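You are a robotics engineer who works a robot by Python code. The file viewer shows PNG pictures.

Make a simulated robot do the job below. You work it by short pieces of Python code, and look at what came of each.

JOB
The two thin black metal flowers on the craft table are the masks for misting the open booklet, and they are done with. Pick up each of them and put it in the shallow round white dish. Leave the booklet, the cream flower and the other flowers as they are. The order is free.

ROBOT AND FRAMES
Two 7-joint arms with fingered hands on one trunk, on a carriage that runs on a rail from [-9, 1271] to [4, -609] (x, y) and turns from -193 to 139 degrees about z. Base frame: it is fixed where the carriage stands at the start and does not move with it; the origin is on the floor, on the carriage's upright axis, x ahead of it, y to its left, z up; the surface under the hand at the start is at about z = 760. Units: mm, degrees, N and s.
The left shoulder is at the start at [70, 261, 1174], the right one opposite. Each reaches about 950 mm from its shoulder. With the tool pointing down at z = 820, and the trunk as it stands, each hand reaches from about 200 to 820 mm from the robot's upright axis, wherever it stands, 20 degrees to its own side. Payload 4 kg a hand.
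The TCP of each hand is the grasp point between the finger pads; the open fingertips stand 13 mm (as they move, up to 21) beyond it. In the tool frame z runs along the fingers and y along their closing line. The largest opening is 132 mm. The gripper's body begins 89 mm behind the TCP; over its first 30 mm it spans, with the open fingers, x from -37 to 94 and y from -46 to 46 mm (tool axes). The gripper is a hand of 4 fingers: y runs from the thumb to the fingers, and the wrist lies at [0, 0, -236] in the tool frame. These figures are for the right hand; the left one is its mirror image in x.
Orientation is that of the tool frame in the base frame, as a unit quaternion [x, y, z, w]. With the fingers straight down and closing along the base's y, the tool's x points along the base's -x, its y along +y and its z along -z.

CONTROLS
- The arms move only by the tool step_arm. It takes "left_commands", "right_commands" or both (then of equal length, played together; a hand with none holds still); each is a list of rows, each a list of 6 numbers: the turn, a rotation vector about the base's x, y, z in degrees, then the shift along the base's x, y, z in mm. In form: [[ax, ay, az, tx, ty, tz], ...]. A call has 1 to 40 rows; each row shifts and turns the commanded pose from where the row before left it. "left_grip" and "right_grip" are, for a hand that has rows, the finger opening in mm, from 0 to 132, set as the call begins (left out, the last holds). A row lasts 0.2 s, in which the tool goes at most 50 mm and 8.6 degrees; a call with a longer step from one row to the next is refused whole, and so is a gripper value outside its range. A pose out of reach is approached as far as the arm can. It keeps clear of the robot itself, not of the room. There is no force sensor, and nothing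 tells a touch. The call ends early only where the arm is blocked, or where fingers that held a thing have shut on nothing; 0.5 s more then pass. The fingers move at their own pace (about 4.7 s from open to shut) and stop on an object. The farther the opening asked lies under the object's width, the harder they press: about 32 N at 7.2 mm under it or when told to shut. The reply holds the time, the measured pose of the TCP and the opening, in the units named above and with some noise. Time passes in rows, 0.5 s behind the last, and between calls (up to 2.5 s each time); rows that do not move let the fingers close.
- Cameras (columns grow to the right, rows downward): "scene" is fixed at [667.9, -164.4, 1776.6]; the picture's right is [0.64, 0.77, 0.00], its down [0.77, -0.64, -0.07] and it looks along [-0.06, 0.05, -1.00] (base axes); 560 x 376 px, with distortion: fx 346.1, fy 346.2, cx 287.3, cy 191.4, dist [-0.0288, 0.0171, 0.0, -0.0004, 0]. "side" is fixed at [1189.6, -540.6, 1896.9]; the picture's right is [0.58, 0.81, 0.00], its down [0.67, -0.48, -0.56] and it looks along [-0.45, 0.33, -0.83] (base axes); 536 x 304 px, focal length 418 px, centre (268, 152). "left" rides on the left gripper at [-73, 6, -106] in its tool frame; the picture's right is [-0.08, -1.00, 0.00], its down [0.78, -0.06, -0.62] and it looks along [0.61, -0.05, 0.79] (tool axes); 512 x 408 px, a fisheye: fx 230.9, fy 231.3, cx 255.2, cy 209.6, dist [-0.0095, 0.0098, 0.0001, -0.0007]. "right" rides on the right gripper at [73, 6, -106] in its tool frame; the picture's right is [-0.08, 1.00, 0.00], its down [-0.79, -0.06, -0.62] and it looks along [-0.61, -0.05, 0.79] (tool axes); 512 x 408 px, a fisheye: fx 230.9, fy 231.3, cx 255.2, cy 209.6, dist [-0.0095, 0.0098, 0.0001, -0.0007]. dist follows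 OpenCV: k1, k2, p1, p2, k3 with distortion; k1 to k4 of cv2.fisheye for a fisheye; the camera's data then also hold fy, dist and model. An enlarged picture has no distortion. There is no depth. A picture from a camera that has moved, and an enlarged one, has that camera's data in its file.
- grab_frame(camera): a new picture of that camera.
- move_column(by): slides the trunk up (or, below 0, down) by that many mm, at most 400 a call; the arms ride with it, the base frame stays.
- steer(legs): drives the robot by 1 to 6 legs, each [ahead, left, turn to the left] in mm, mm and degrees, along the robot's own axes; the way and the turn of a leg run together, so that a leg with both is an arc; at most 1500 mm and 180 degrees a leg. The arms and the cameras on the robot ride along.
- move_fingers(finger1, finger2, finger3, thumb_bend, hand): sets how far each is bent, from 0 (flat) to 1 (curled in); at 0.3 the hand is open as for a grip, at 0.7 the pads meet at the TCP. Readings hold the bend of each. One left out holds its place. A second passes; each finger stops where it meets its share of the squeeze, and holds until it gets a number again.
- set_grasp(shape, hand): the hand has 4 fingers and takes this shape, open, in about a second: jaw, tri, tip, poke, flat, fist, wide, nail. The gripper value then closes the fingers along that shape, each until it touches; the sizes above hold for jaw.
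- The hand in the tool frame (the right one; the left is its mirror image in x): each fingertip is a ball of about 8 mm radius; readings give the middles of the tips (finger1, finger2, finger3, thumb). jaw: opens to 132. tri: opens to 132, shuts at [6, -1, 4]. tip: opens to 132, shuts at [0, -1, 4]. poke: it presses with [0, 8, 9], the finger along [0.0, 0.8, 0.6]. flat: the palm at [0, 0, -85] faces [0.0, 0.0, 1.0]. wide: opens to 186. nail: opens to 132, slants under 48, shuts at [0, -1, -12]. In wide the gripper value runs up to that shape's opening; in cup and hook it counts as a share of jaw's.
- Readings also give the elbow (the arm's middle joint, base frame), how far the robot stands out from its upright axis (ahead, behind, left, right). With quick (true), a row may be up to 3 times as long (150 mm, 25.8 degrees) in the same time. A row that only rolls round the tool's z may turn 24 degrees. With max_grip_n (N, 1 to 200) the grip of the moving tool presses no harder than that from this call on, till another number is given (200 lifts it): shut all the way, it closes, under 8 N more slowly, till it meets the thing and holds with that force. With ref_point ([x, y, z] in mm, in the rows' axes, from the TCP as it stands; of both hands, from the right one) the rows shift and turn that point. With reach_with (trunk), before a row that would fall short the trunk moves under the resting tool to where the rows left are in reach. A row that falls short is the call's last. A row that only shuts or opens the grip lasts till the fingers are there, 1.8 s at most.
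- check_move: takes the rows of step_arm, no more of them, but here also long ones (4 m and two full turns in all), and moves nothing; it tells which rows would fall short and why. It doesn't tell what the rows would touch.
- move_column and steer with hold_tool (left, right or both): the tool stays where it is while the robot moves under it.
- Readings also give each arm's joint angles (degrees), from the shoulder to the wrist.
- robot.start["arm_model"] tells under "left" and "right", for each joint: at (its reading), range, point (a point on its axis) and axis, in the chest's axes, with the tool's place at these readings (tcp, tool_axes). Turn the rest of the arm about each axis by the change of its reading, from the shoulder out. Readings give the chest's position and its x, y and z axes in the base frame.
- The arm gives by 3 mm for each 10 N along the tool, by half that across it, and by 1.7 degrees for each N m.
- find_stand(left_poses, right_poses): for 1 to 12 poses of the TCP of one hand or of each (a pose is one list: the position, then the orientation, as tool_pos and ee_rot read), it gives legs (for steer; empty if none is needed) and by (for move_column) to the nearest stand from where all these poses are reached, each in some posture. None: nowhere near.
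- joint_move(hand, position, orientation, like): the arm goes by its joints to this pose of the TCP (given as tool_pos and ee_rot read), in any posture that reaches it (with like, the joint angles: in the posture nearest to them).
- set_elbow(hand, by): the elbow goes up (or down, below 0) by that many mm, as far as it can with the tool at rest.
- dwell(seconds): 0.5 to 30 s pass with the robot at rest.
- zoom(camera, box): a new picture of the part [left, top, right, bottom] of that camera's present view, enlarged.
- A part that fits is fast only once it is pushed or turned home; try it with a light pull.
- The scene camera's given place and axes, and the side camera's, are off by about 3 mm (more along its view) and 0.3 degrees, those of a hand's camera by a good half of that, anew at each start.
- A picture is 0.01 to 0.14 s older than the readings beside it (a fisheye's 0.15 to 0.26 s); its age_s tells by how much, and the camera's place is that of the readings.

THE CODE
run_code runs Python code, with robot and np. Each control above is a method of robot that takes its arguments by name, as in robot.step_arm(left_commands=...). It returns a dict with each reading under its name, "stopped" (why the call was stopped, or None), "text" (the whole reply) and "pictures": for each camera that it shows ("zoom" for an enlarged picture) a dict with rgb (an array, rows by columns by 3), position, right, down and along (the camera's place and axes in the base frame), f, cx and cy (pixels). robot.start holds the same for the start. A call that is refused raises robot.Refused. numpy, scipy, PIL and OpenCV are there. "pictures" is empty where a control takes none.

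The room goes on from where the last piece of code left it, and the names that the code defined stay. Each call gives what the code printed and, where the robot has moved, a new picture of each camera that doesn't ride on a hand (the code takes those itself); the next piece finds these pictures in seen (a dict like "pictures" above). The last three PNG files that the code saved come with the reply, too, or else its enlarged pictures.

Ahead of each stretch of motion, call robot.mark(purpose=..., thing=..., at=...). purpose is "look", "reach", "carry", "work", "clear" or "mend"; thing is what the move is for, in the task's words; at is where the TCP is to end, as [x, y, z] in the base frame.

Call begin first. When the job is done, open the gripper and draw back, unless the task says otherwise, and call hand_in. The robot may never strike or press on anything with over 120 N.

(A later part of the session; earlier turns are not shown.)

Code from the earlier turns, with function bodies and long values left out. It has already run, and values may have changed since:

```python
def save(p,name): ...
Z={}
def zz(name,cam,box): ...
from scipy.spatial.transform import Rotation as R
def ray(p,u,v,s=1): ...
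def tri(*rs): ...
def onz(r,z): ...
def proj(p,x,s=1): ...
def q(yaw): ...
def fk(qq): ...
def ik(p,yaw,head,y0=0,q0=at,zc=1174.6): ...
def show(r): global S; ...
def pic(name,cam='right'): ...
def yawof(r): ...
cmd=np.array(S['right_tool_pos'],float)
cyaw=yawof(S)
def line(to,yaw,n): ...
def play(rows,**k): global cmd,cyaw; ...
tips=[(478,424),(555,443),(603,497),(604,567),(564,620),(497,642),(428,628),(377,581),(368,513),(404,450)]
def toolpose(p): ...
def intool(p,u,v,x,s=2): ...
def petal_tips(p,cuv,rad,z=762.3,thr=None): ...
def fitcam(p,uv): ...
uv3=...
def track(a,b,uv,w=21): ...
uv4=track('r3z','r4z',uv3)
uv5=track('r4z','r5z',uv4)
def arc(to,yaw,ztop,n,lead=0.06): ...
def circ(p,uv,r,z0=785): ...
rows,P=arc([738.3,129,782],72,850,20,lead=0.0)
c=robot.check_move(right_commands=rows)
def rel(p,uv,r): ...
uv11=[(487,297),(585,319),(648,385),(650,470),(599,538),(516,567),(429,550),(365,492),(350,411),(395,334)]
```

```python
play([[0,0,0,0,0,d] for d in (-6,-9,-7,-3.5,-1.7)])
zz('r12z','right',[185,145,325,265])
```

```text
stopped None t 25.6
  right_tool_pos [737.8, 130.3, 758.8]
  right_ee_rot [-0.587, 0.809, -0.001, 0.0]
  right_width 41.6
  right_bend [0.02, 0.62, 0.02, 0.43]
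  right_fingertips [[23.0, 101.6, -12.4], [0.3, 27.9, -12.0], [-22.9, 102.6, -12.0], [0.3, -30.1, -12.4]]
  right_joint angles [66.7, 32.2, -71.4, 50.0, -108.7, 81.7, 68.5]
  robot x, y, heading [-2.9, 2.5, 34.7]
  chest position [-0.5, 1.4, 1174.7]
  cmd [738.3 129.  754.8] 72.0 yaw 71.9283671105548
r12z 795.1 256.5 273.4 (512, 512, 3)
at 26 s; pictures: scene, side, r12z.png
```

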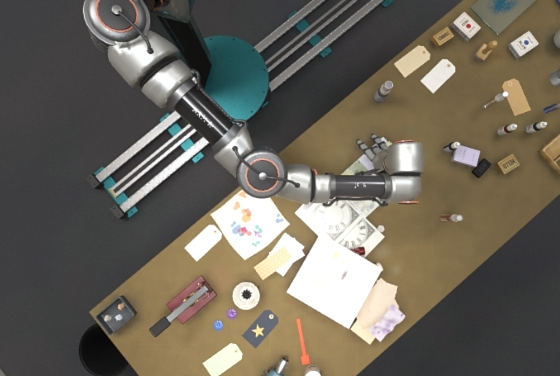

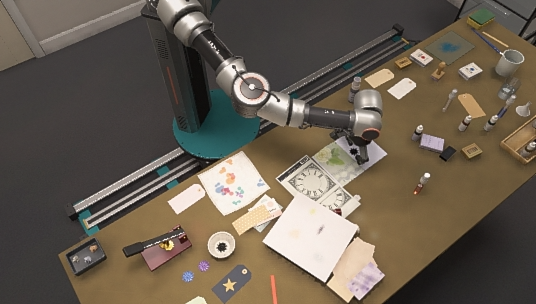

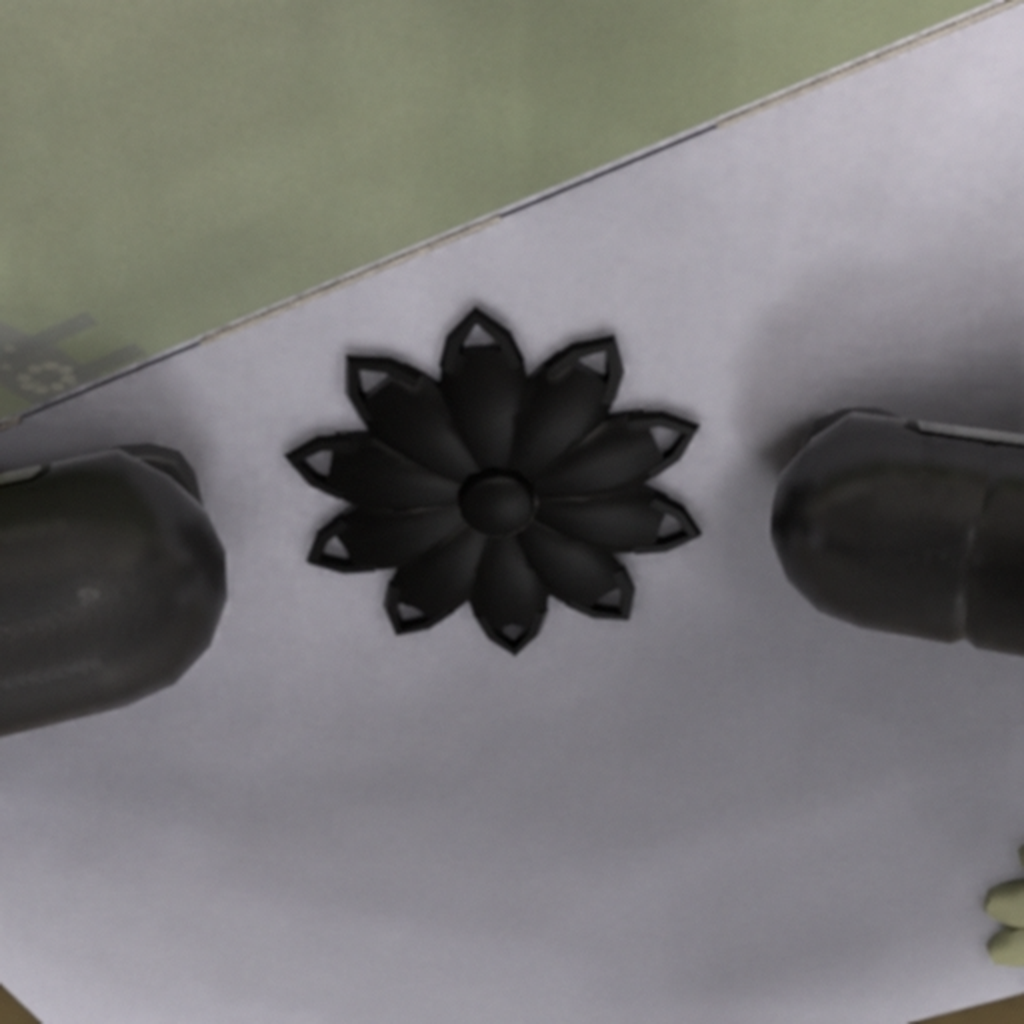

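```python
r=play([[0,0,0,0,0,0]],right_grip=0,max_grip_n=5)
zz('r13z','right',[185,145,325,265])
if 16<r['right_width']<26:
    robot.mark(purpose='carry',thing='second black metal flower',at=[760,-390,778.5])
    play([[0,0,0,0,0,8]]*4)
    zz('r14z','right',[185,145,325,265])
```

```text
stopped None t 27.5
  right_tool_pos [737.7, 129.8, 758.9]
  right_ee_rot [-0.588, 0.809, 0.002, 0.0]
  right_width 24.8
  right_bend [0.06, 0.7, 0.06, 0.5]
  right_fingertips [[23.4, 96.1, -7.7], [-0.4, 18.4, -12.3], [-23.6, 97.2, -8.7], [-0.6, -24.3, -12.7]]
  right_joint angles [66.7, 32.2, -71.4, 49.8, -108.5, 81.8, 68.4]
  robot x, y, heading [-2.9, 2.4, 34.7]
  chest position [-0.6, 1.2, 1174.6]
  cmd [738.3 129.  754.8] 72.0 yaw 72.02126874773387
r13z 795.1 256.5 273.4 (512, 512, 3)
stopped None t 28.8
  right_tool_pos [735.7, 127.8, 787.9]
  right_ee_rot [-0.587, 0.809, -0.001, -0.001]
  right_width 23.5
  right_bend [0.13, 0.7, 0.13, 0.5]
  right_fingertips [[23.0, 89.8, -1.5], [0.3, 17.4, -10.5], [-23.3, 89.7, -2.1], [-0.6, -24.3, -12.7]]
  right_joint angles [68.7, 33.8, -71.3, 53.4, -108.1, 84.7, 70.2]
  robot x, y, heading [-2.9, 2.4, 34.7]
  chest position [-0.8, -0.5, 1173.9]
  cmd [738.3 129.  786.8] 72.0 yaw 71.92834817021668
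r14z 795.1 256.5 273.4 (512, 512, 3)
at 29 s; pictures: scene, side, r13z.png, r14z.png
```

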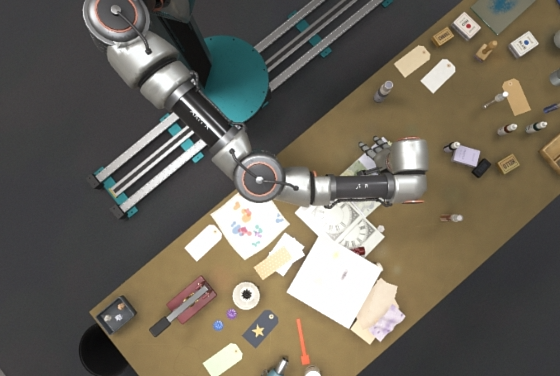

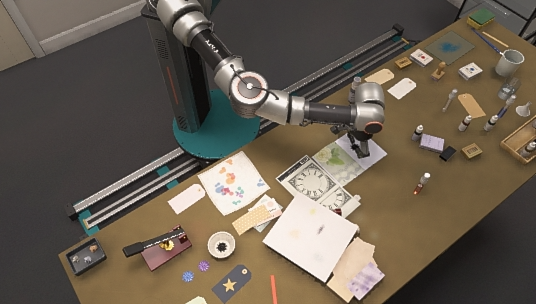

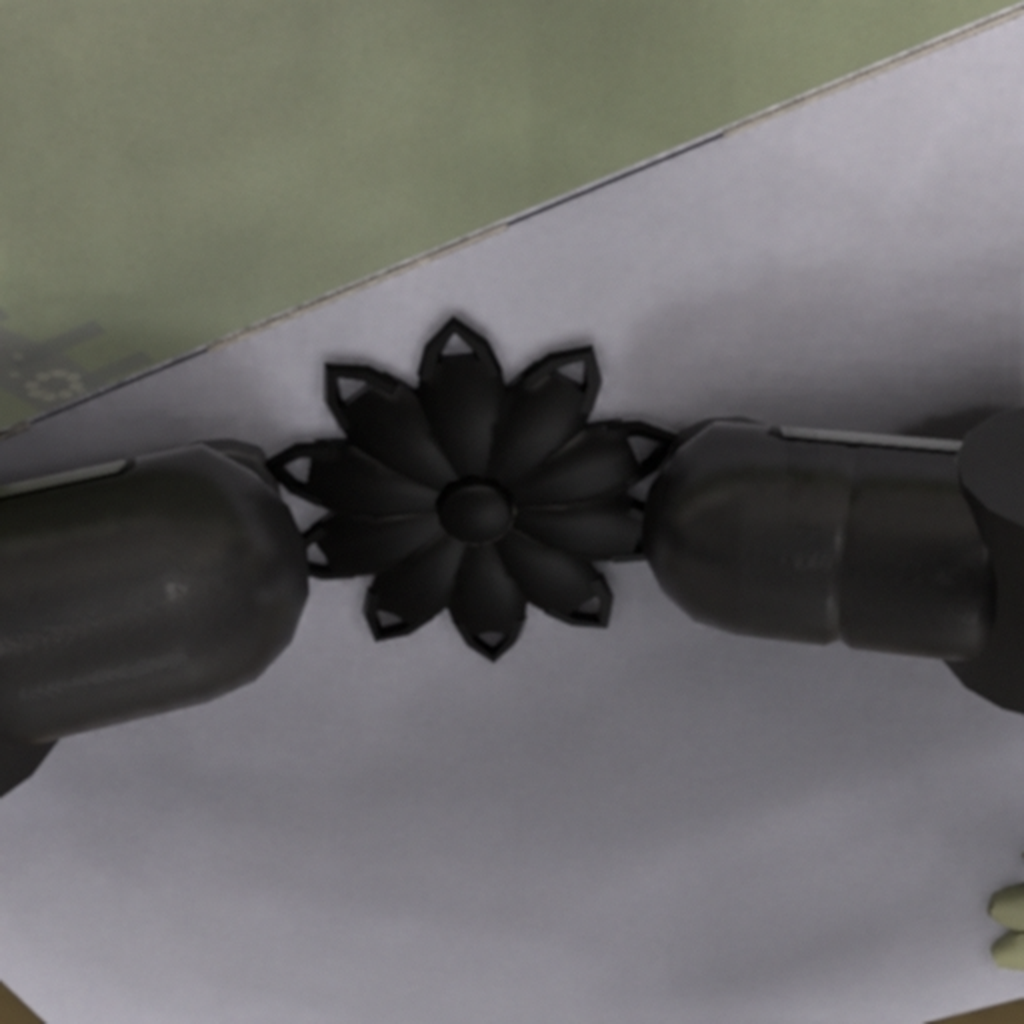

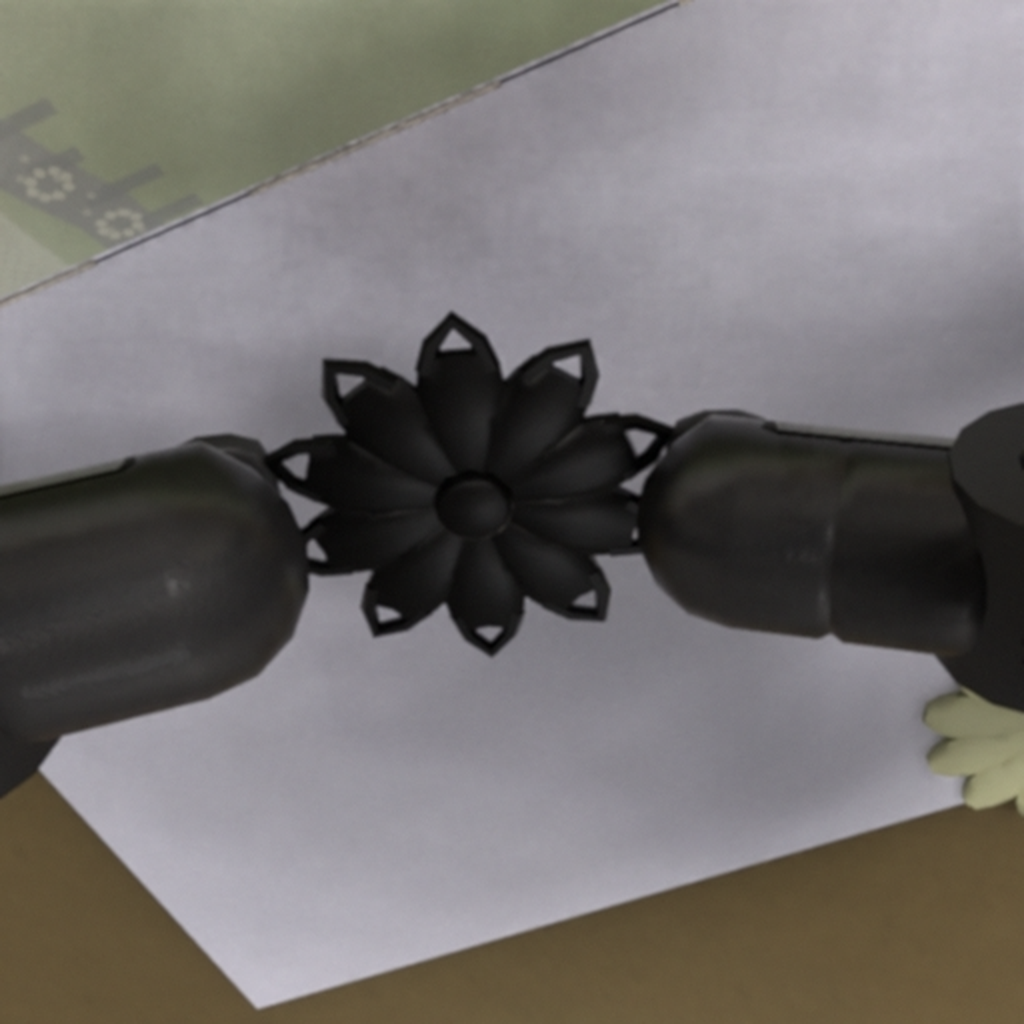

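```python
def arc2(to,yaw,ztop,n,tail):
    p0=cmd.copy();pe=np.array(to,float);p3=pe+[0,0,tail];h=(8*ztop-p0[2]-p3[2])/6
    p1=p0+(p3-p0)*.06;p1[2]=h;p2=p3.copy();p2[2]=h
    u=np.linspace(0,1,400)[:,None];C=np.vstack([(1-u)**3*p0+3*u*(1-u)**2*p1+3*u*u*(1-u)*p2+u**3*p3,pe])
    L=np.r_[0,np.cumsum(np.linalg.norm(np.diff(C,axis=0),axis=1))];t=np.linspace(0,1,n+1);s=6*t**2-8*t**3+3*t**4;s=.92*s+.08*t
    P=np.array([np.interp(s*L[-1],L,C[:,i]) for i in range(3)]).T
    return [[0,0,float((yaw-cyaw)*d)]+[float(x) for x in v] for d,v in zip(np.diff(s),np.diff(P,axis=0))],P
rows,P=arc2([760.1,-391.3,779.3],30,855,25,12);print(P.round(0))
c=robot.check_move(right_commands=rows);print(c['text'])
if 'every row is in reach' in c['text']:
    play(rows); zz('r15z','right',[165,105,345,265]); zz('s15','side',[180,205,260,275])
```

```text
[[ 738.  129.  787.]
 [ 738.  126.  793.]
 [ 739.  116.  804.]
 [ 740.   98.  816.]
 [ 741.   72.  827.]
 [ 742.   41.  836.]
 [ 743.    6.  843.]
 [ 745.  -31.  848.]
 [ 747.  -69.  852.]
 [ 748. -108.  854.]
 [ 750. -147.  855.]
 [ 751. -184.  854.]
 [ 753. -220.  853.]
 [ 754. -253.  849.]
 [ 756. -283.  845.]
 [ 757. -310.  840.]
 [ 758. -334.  834.]
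 [ 759. -354.  827.]
 [ 759. -370.  820.]
 [ 760. -381.  811.]
 [ 760. -388.  802.]
 [ 760. -391.  794.]
 [ 760. -391.  788.]
 [ 760. -391.  784.]
 [ 760. -391.  781.]
 [ 760. -391.  779.]]
every row is in reach
right fingertips at the last pose, as now bent (base frame): [[695.0, -324.0, 781.0], [751.0, -375.0, 790.0], [735.0, -301.0, 781.0], [772.0, -412.0, 792.0]]
stopped None t 34.1
  right_tool_pos [759.8, -391.7, 778.1]
  right_ee_rot [-0.26, 0.966, -0.001, -0.002]
  right_width 23.5
  right_bend [0.13, 0.7, 0.13, 0.5]
  right_fingertips [[23.0, 89.8, -1.5], [0.3, 17.4, -10.5], [-23.3, 89.7, -2.1], [0.0, -23.0, -13.1]]
  right_joint angles [44.9, 84.9, -69.7, 57.9, -79.6, 67.4, 64.6]
  robot x, y, heading [-2.9, 2.4, 34.7]
  chest position [-0.7, -0.3, 1173.9]
  cmd [ 760.1 -391.3  779.3] 30.0 yaw 30.12857974589953
r15z 574.9 256.5 330.0 (512, 512, 3)
s15 1813.6 476.5 -230.2 (304, 536, 3)
at 34 s; pictures: scene, side, r15z.png, s15.png
```

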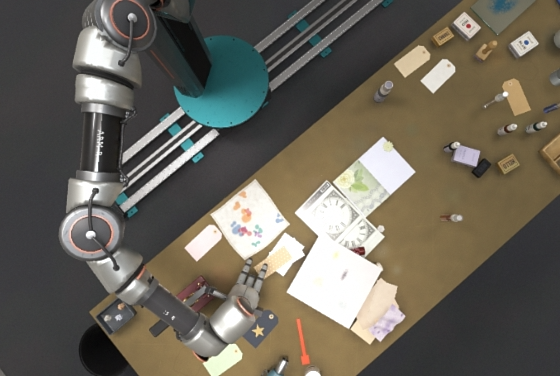

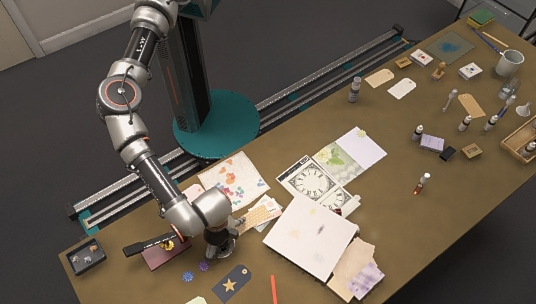

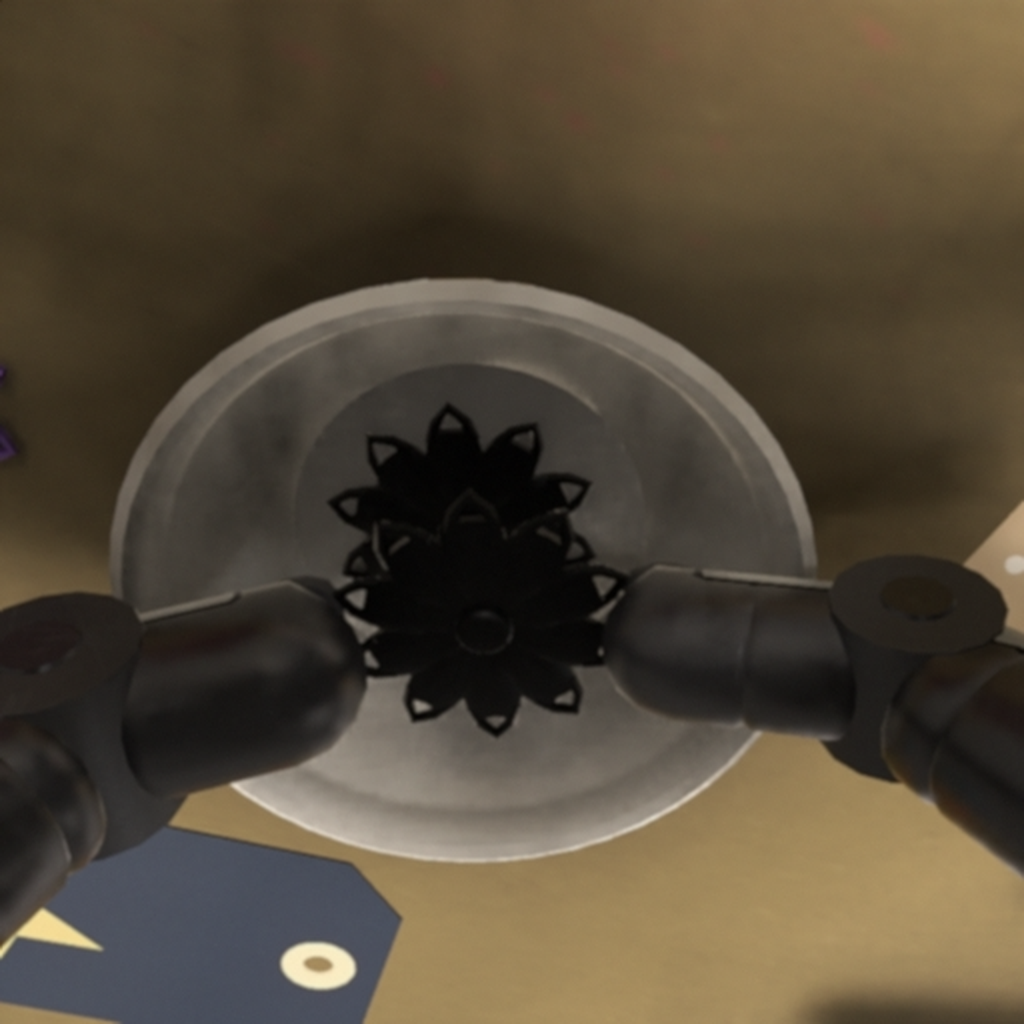

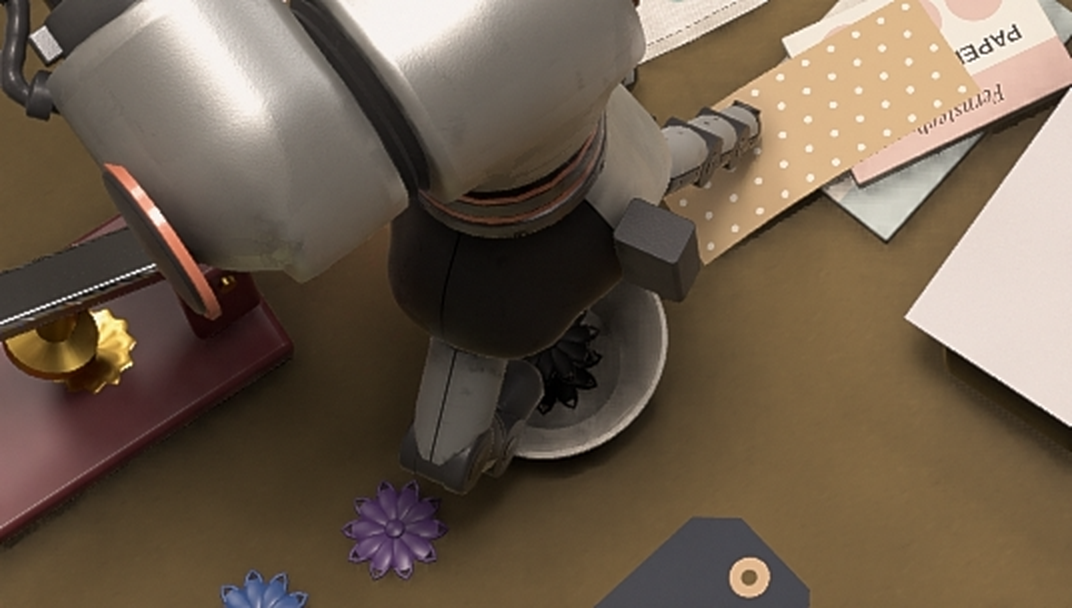

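```python
robot.mark(purpose='clear',thing='second black metal flower',at=[670,-300,950])
r=play([[0,0,0,0,0,0]],right_grip=32)
zz('r16z','right',[165,105,345,265])
```

```text
stopped None t 35.6
  right_tool_pos [760.7, -390.6, 780.0]
  right_ee_rot [-0.26, 0.966, 0.0, -0.001]
  right_width 32.3
  right_bend [0.15, 0.66, 0.15, 0.46]
  right_fingertips [[23.2, 87.9, 0.2], [-0.1, 22.9, -10.7], [-23.4, 88.1, -0.8], [0.4, -26.6, -13.3]]
  right_joint angles [45.0, 85.0, -69.7, 57.9, -79.6, 67.5, 64.7]
  robot x, y, heading [-2.9, 2.4, 34.7]
  chest position [-1.0, -0.3, 1174.0]
  cmd [ 760.1 -391.3  779.3] 30.0 yaw 30.128439149910093
r16z 574.9 256.5 330.0 (512, 512, 3)
at 36 s; pictures: scene, side, r16z.png
```

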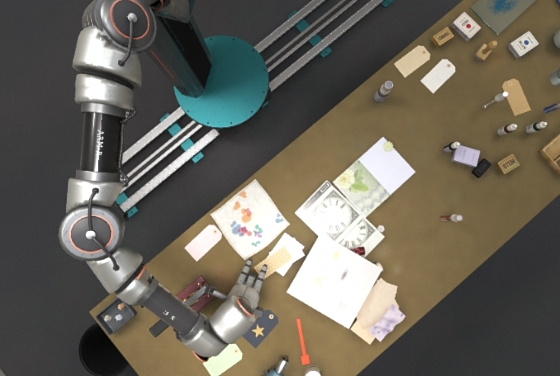

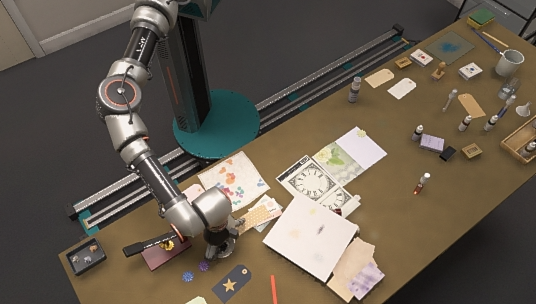

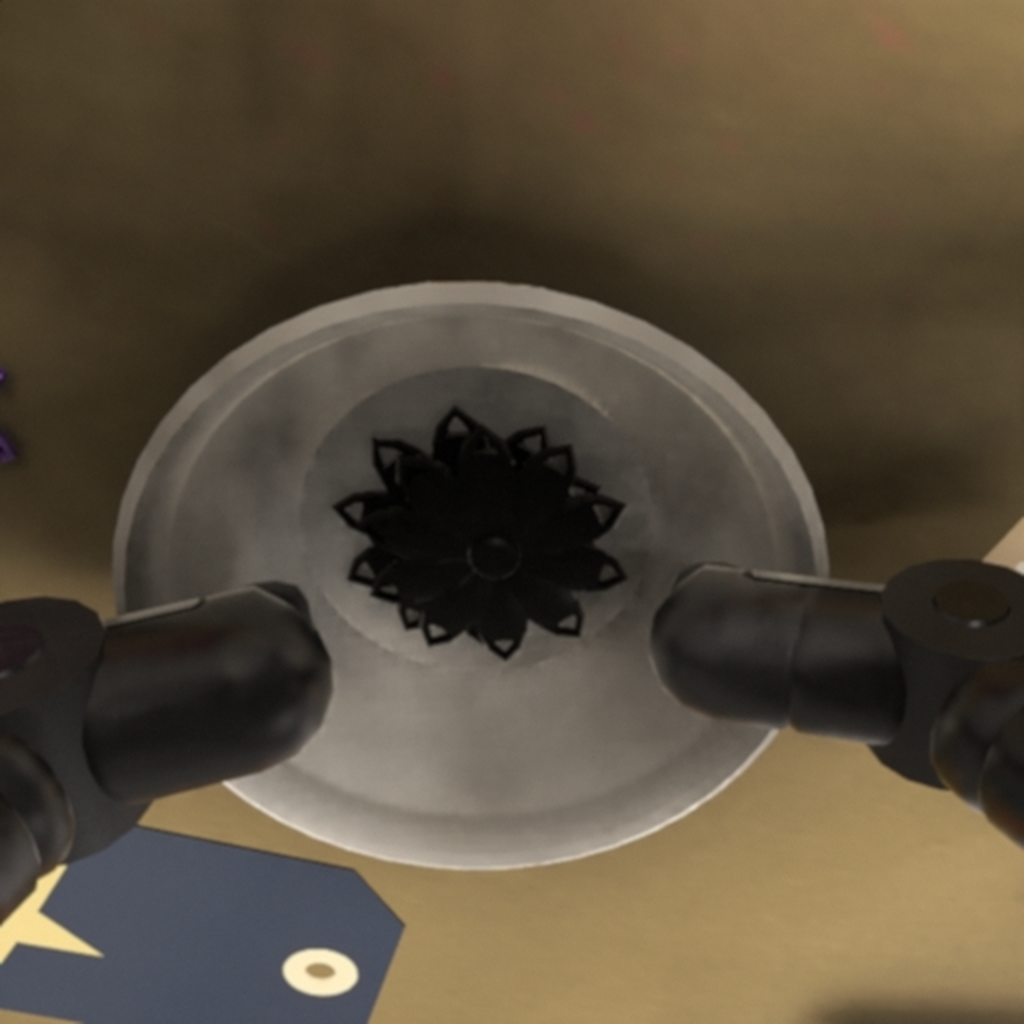

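```python
rows=[[0,0,0,0,0,14],[0,0,0,-1,1,24],[0,0,0,-5,6,30],[0,0,0,-10,12,28],[0,0,0,-15,16,24],[0,0,0,-18,18,19],[0,0,0,-17,16,14],[0,0,0,-13,12,9],[0,0,0,-8,7,6],[0,0,0,-3,3,2.7]]
play(rows,right_grip=90)
zz('e1','side',[180,205,260,275]); zz('e2','scene',[345,125,425,205]); pic('e3')
```

```text
stopped None t 38.5
  right_tool_pos [668.5, -300.5, 950.0]
  right_ee_rot [-0.26, 0.966, -0.001, -0.001]
  right_width 89.9
  right_bend [0.01, 0.43, 0.03, 0.43]
  right_fingertips [[23.2, 101.1, -10.7], [0.0, 53.3, 5.3], [-23.6, 98.9, -9.1], [0.0, -54.2, 4.3]]
  right_joint angles [59.2, 99.4, -62.6, 93.6, -85.5, 86.7, 89.8]
  robot x, y, heading [-2.9, 2.4, 34.7]
  chest position [-0.7, -0.4, 1174.2]
  cmd [ 670.1 -300.3  950. ] 30.0 yaw 30.128566922747595
e1 1813.6 476.5 -230.2 (304, 536, 3)
e2 1615.8 -178.2 311.5 (375, 560, 3)
at 38 s; pictures: scene, side, e1.png, e2.png, e3.png
```

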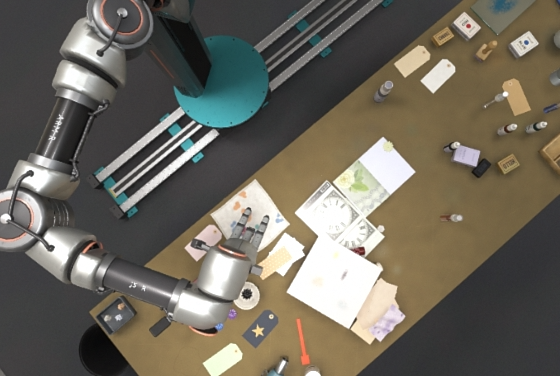

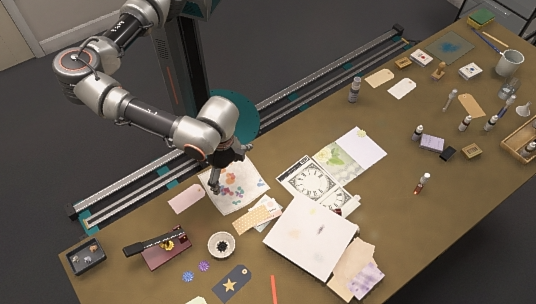

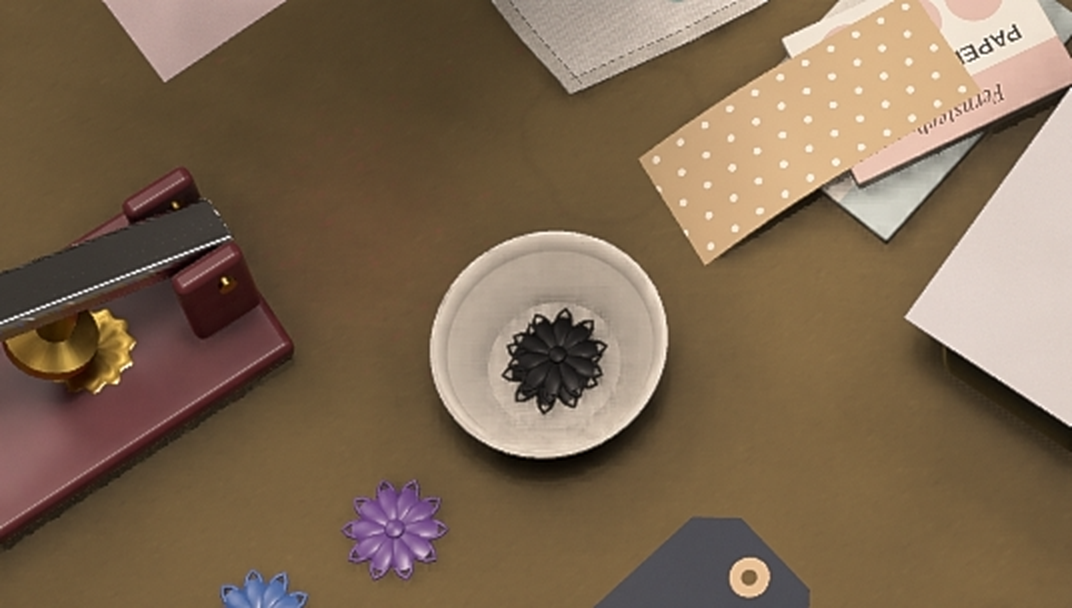

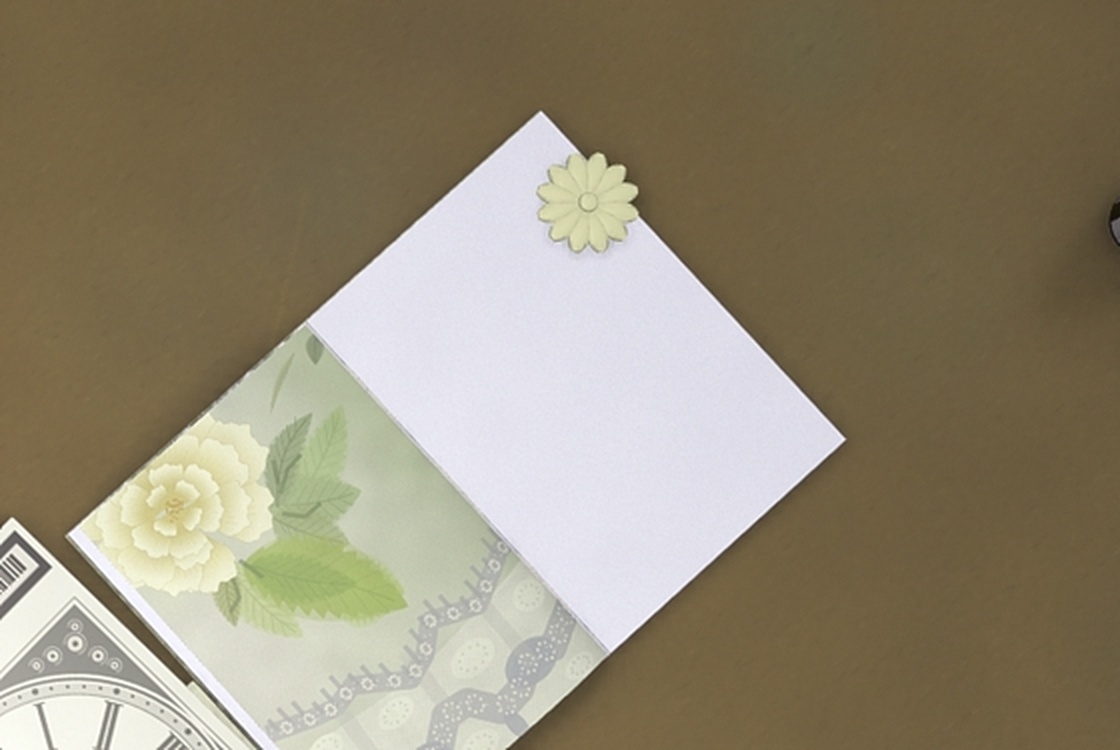

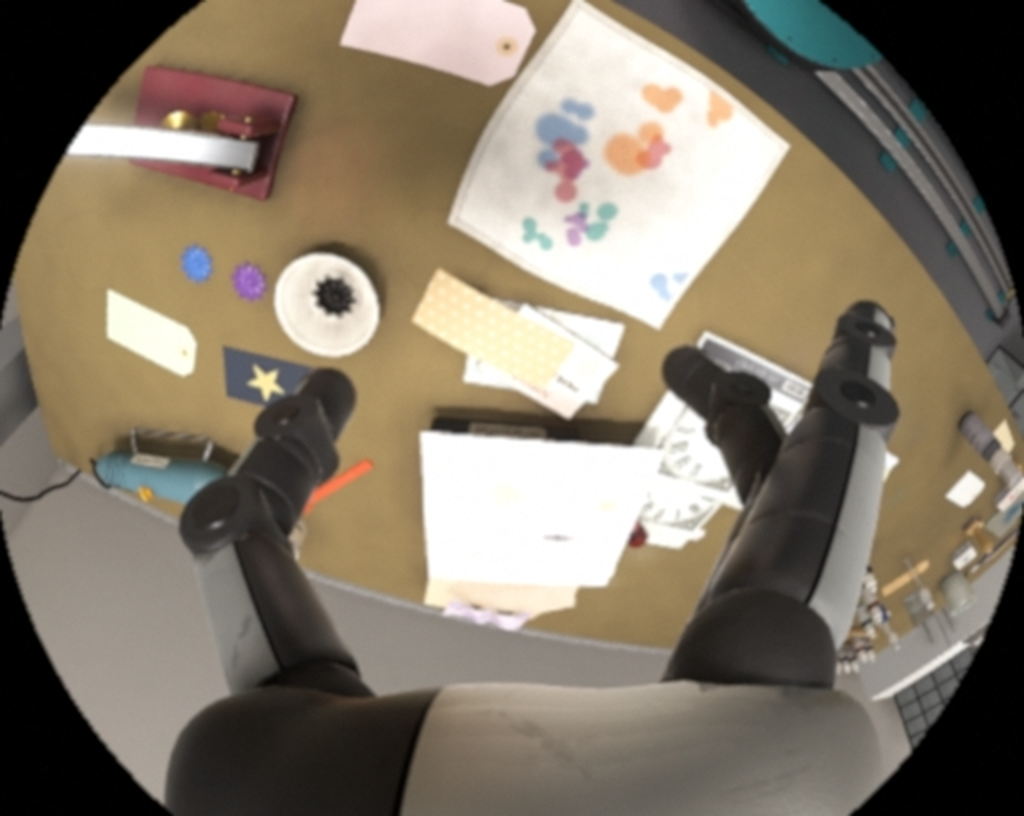

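Request:
hand_in()

```text
Handed in.
```

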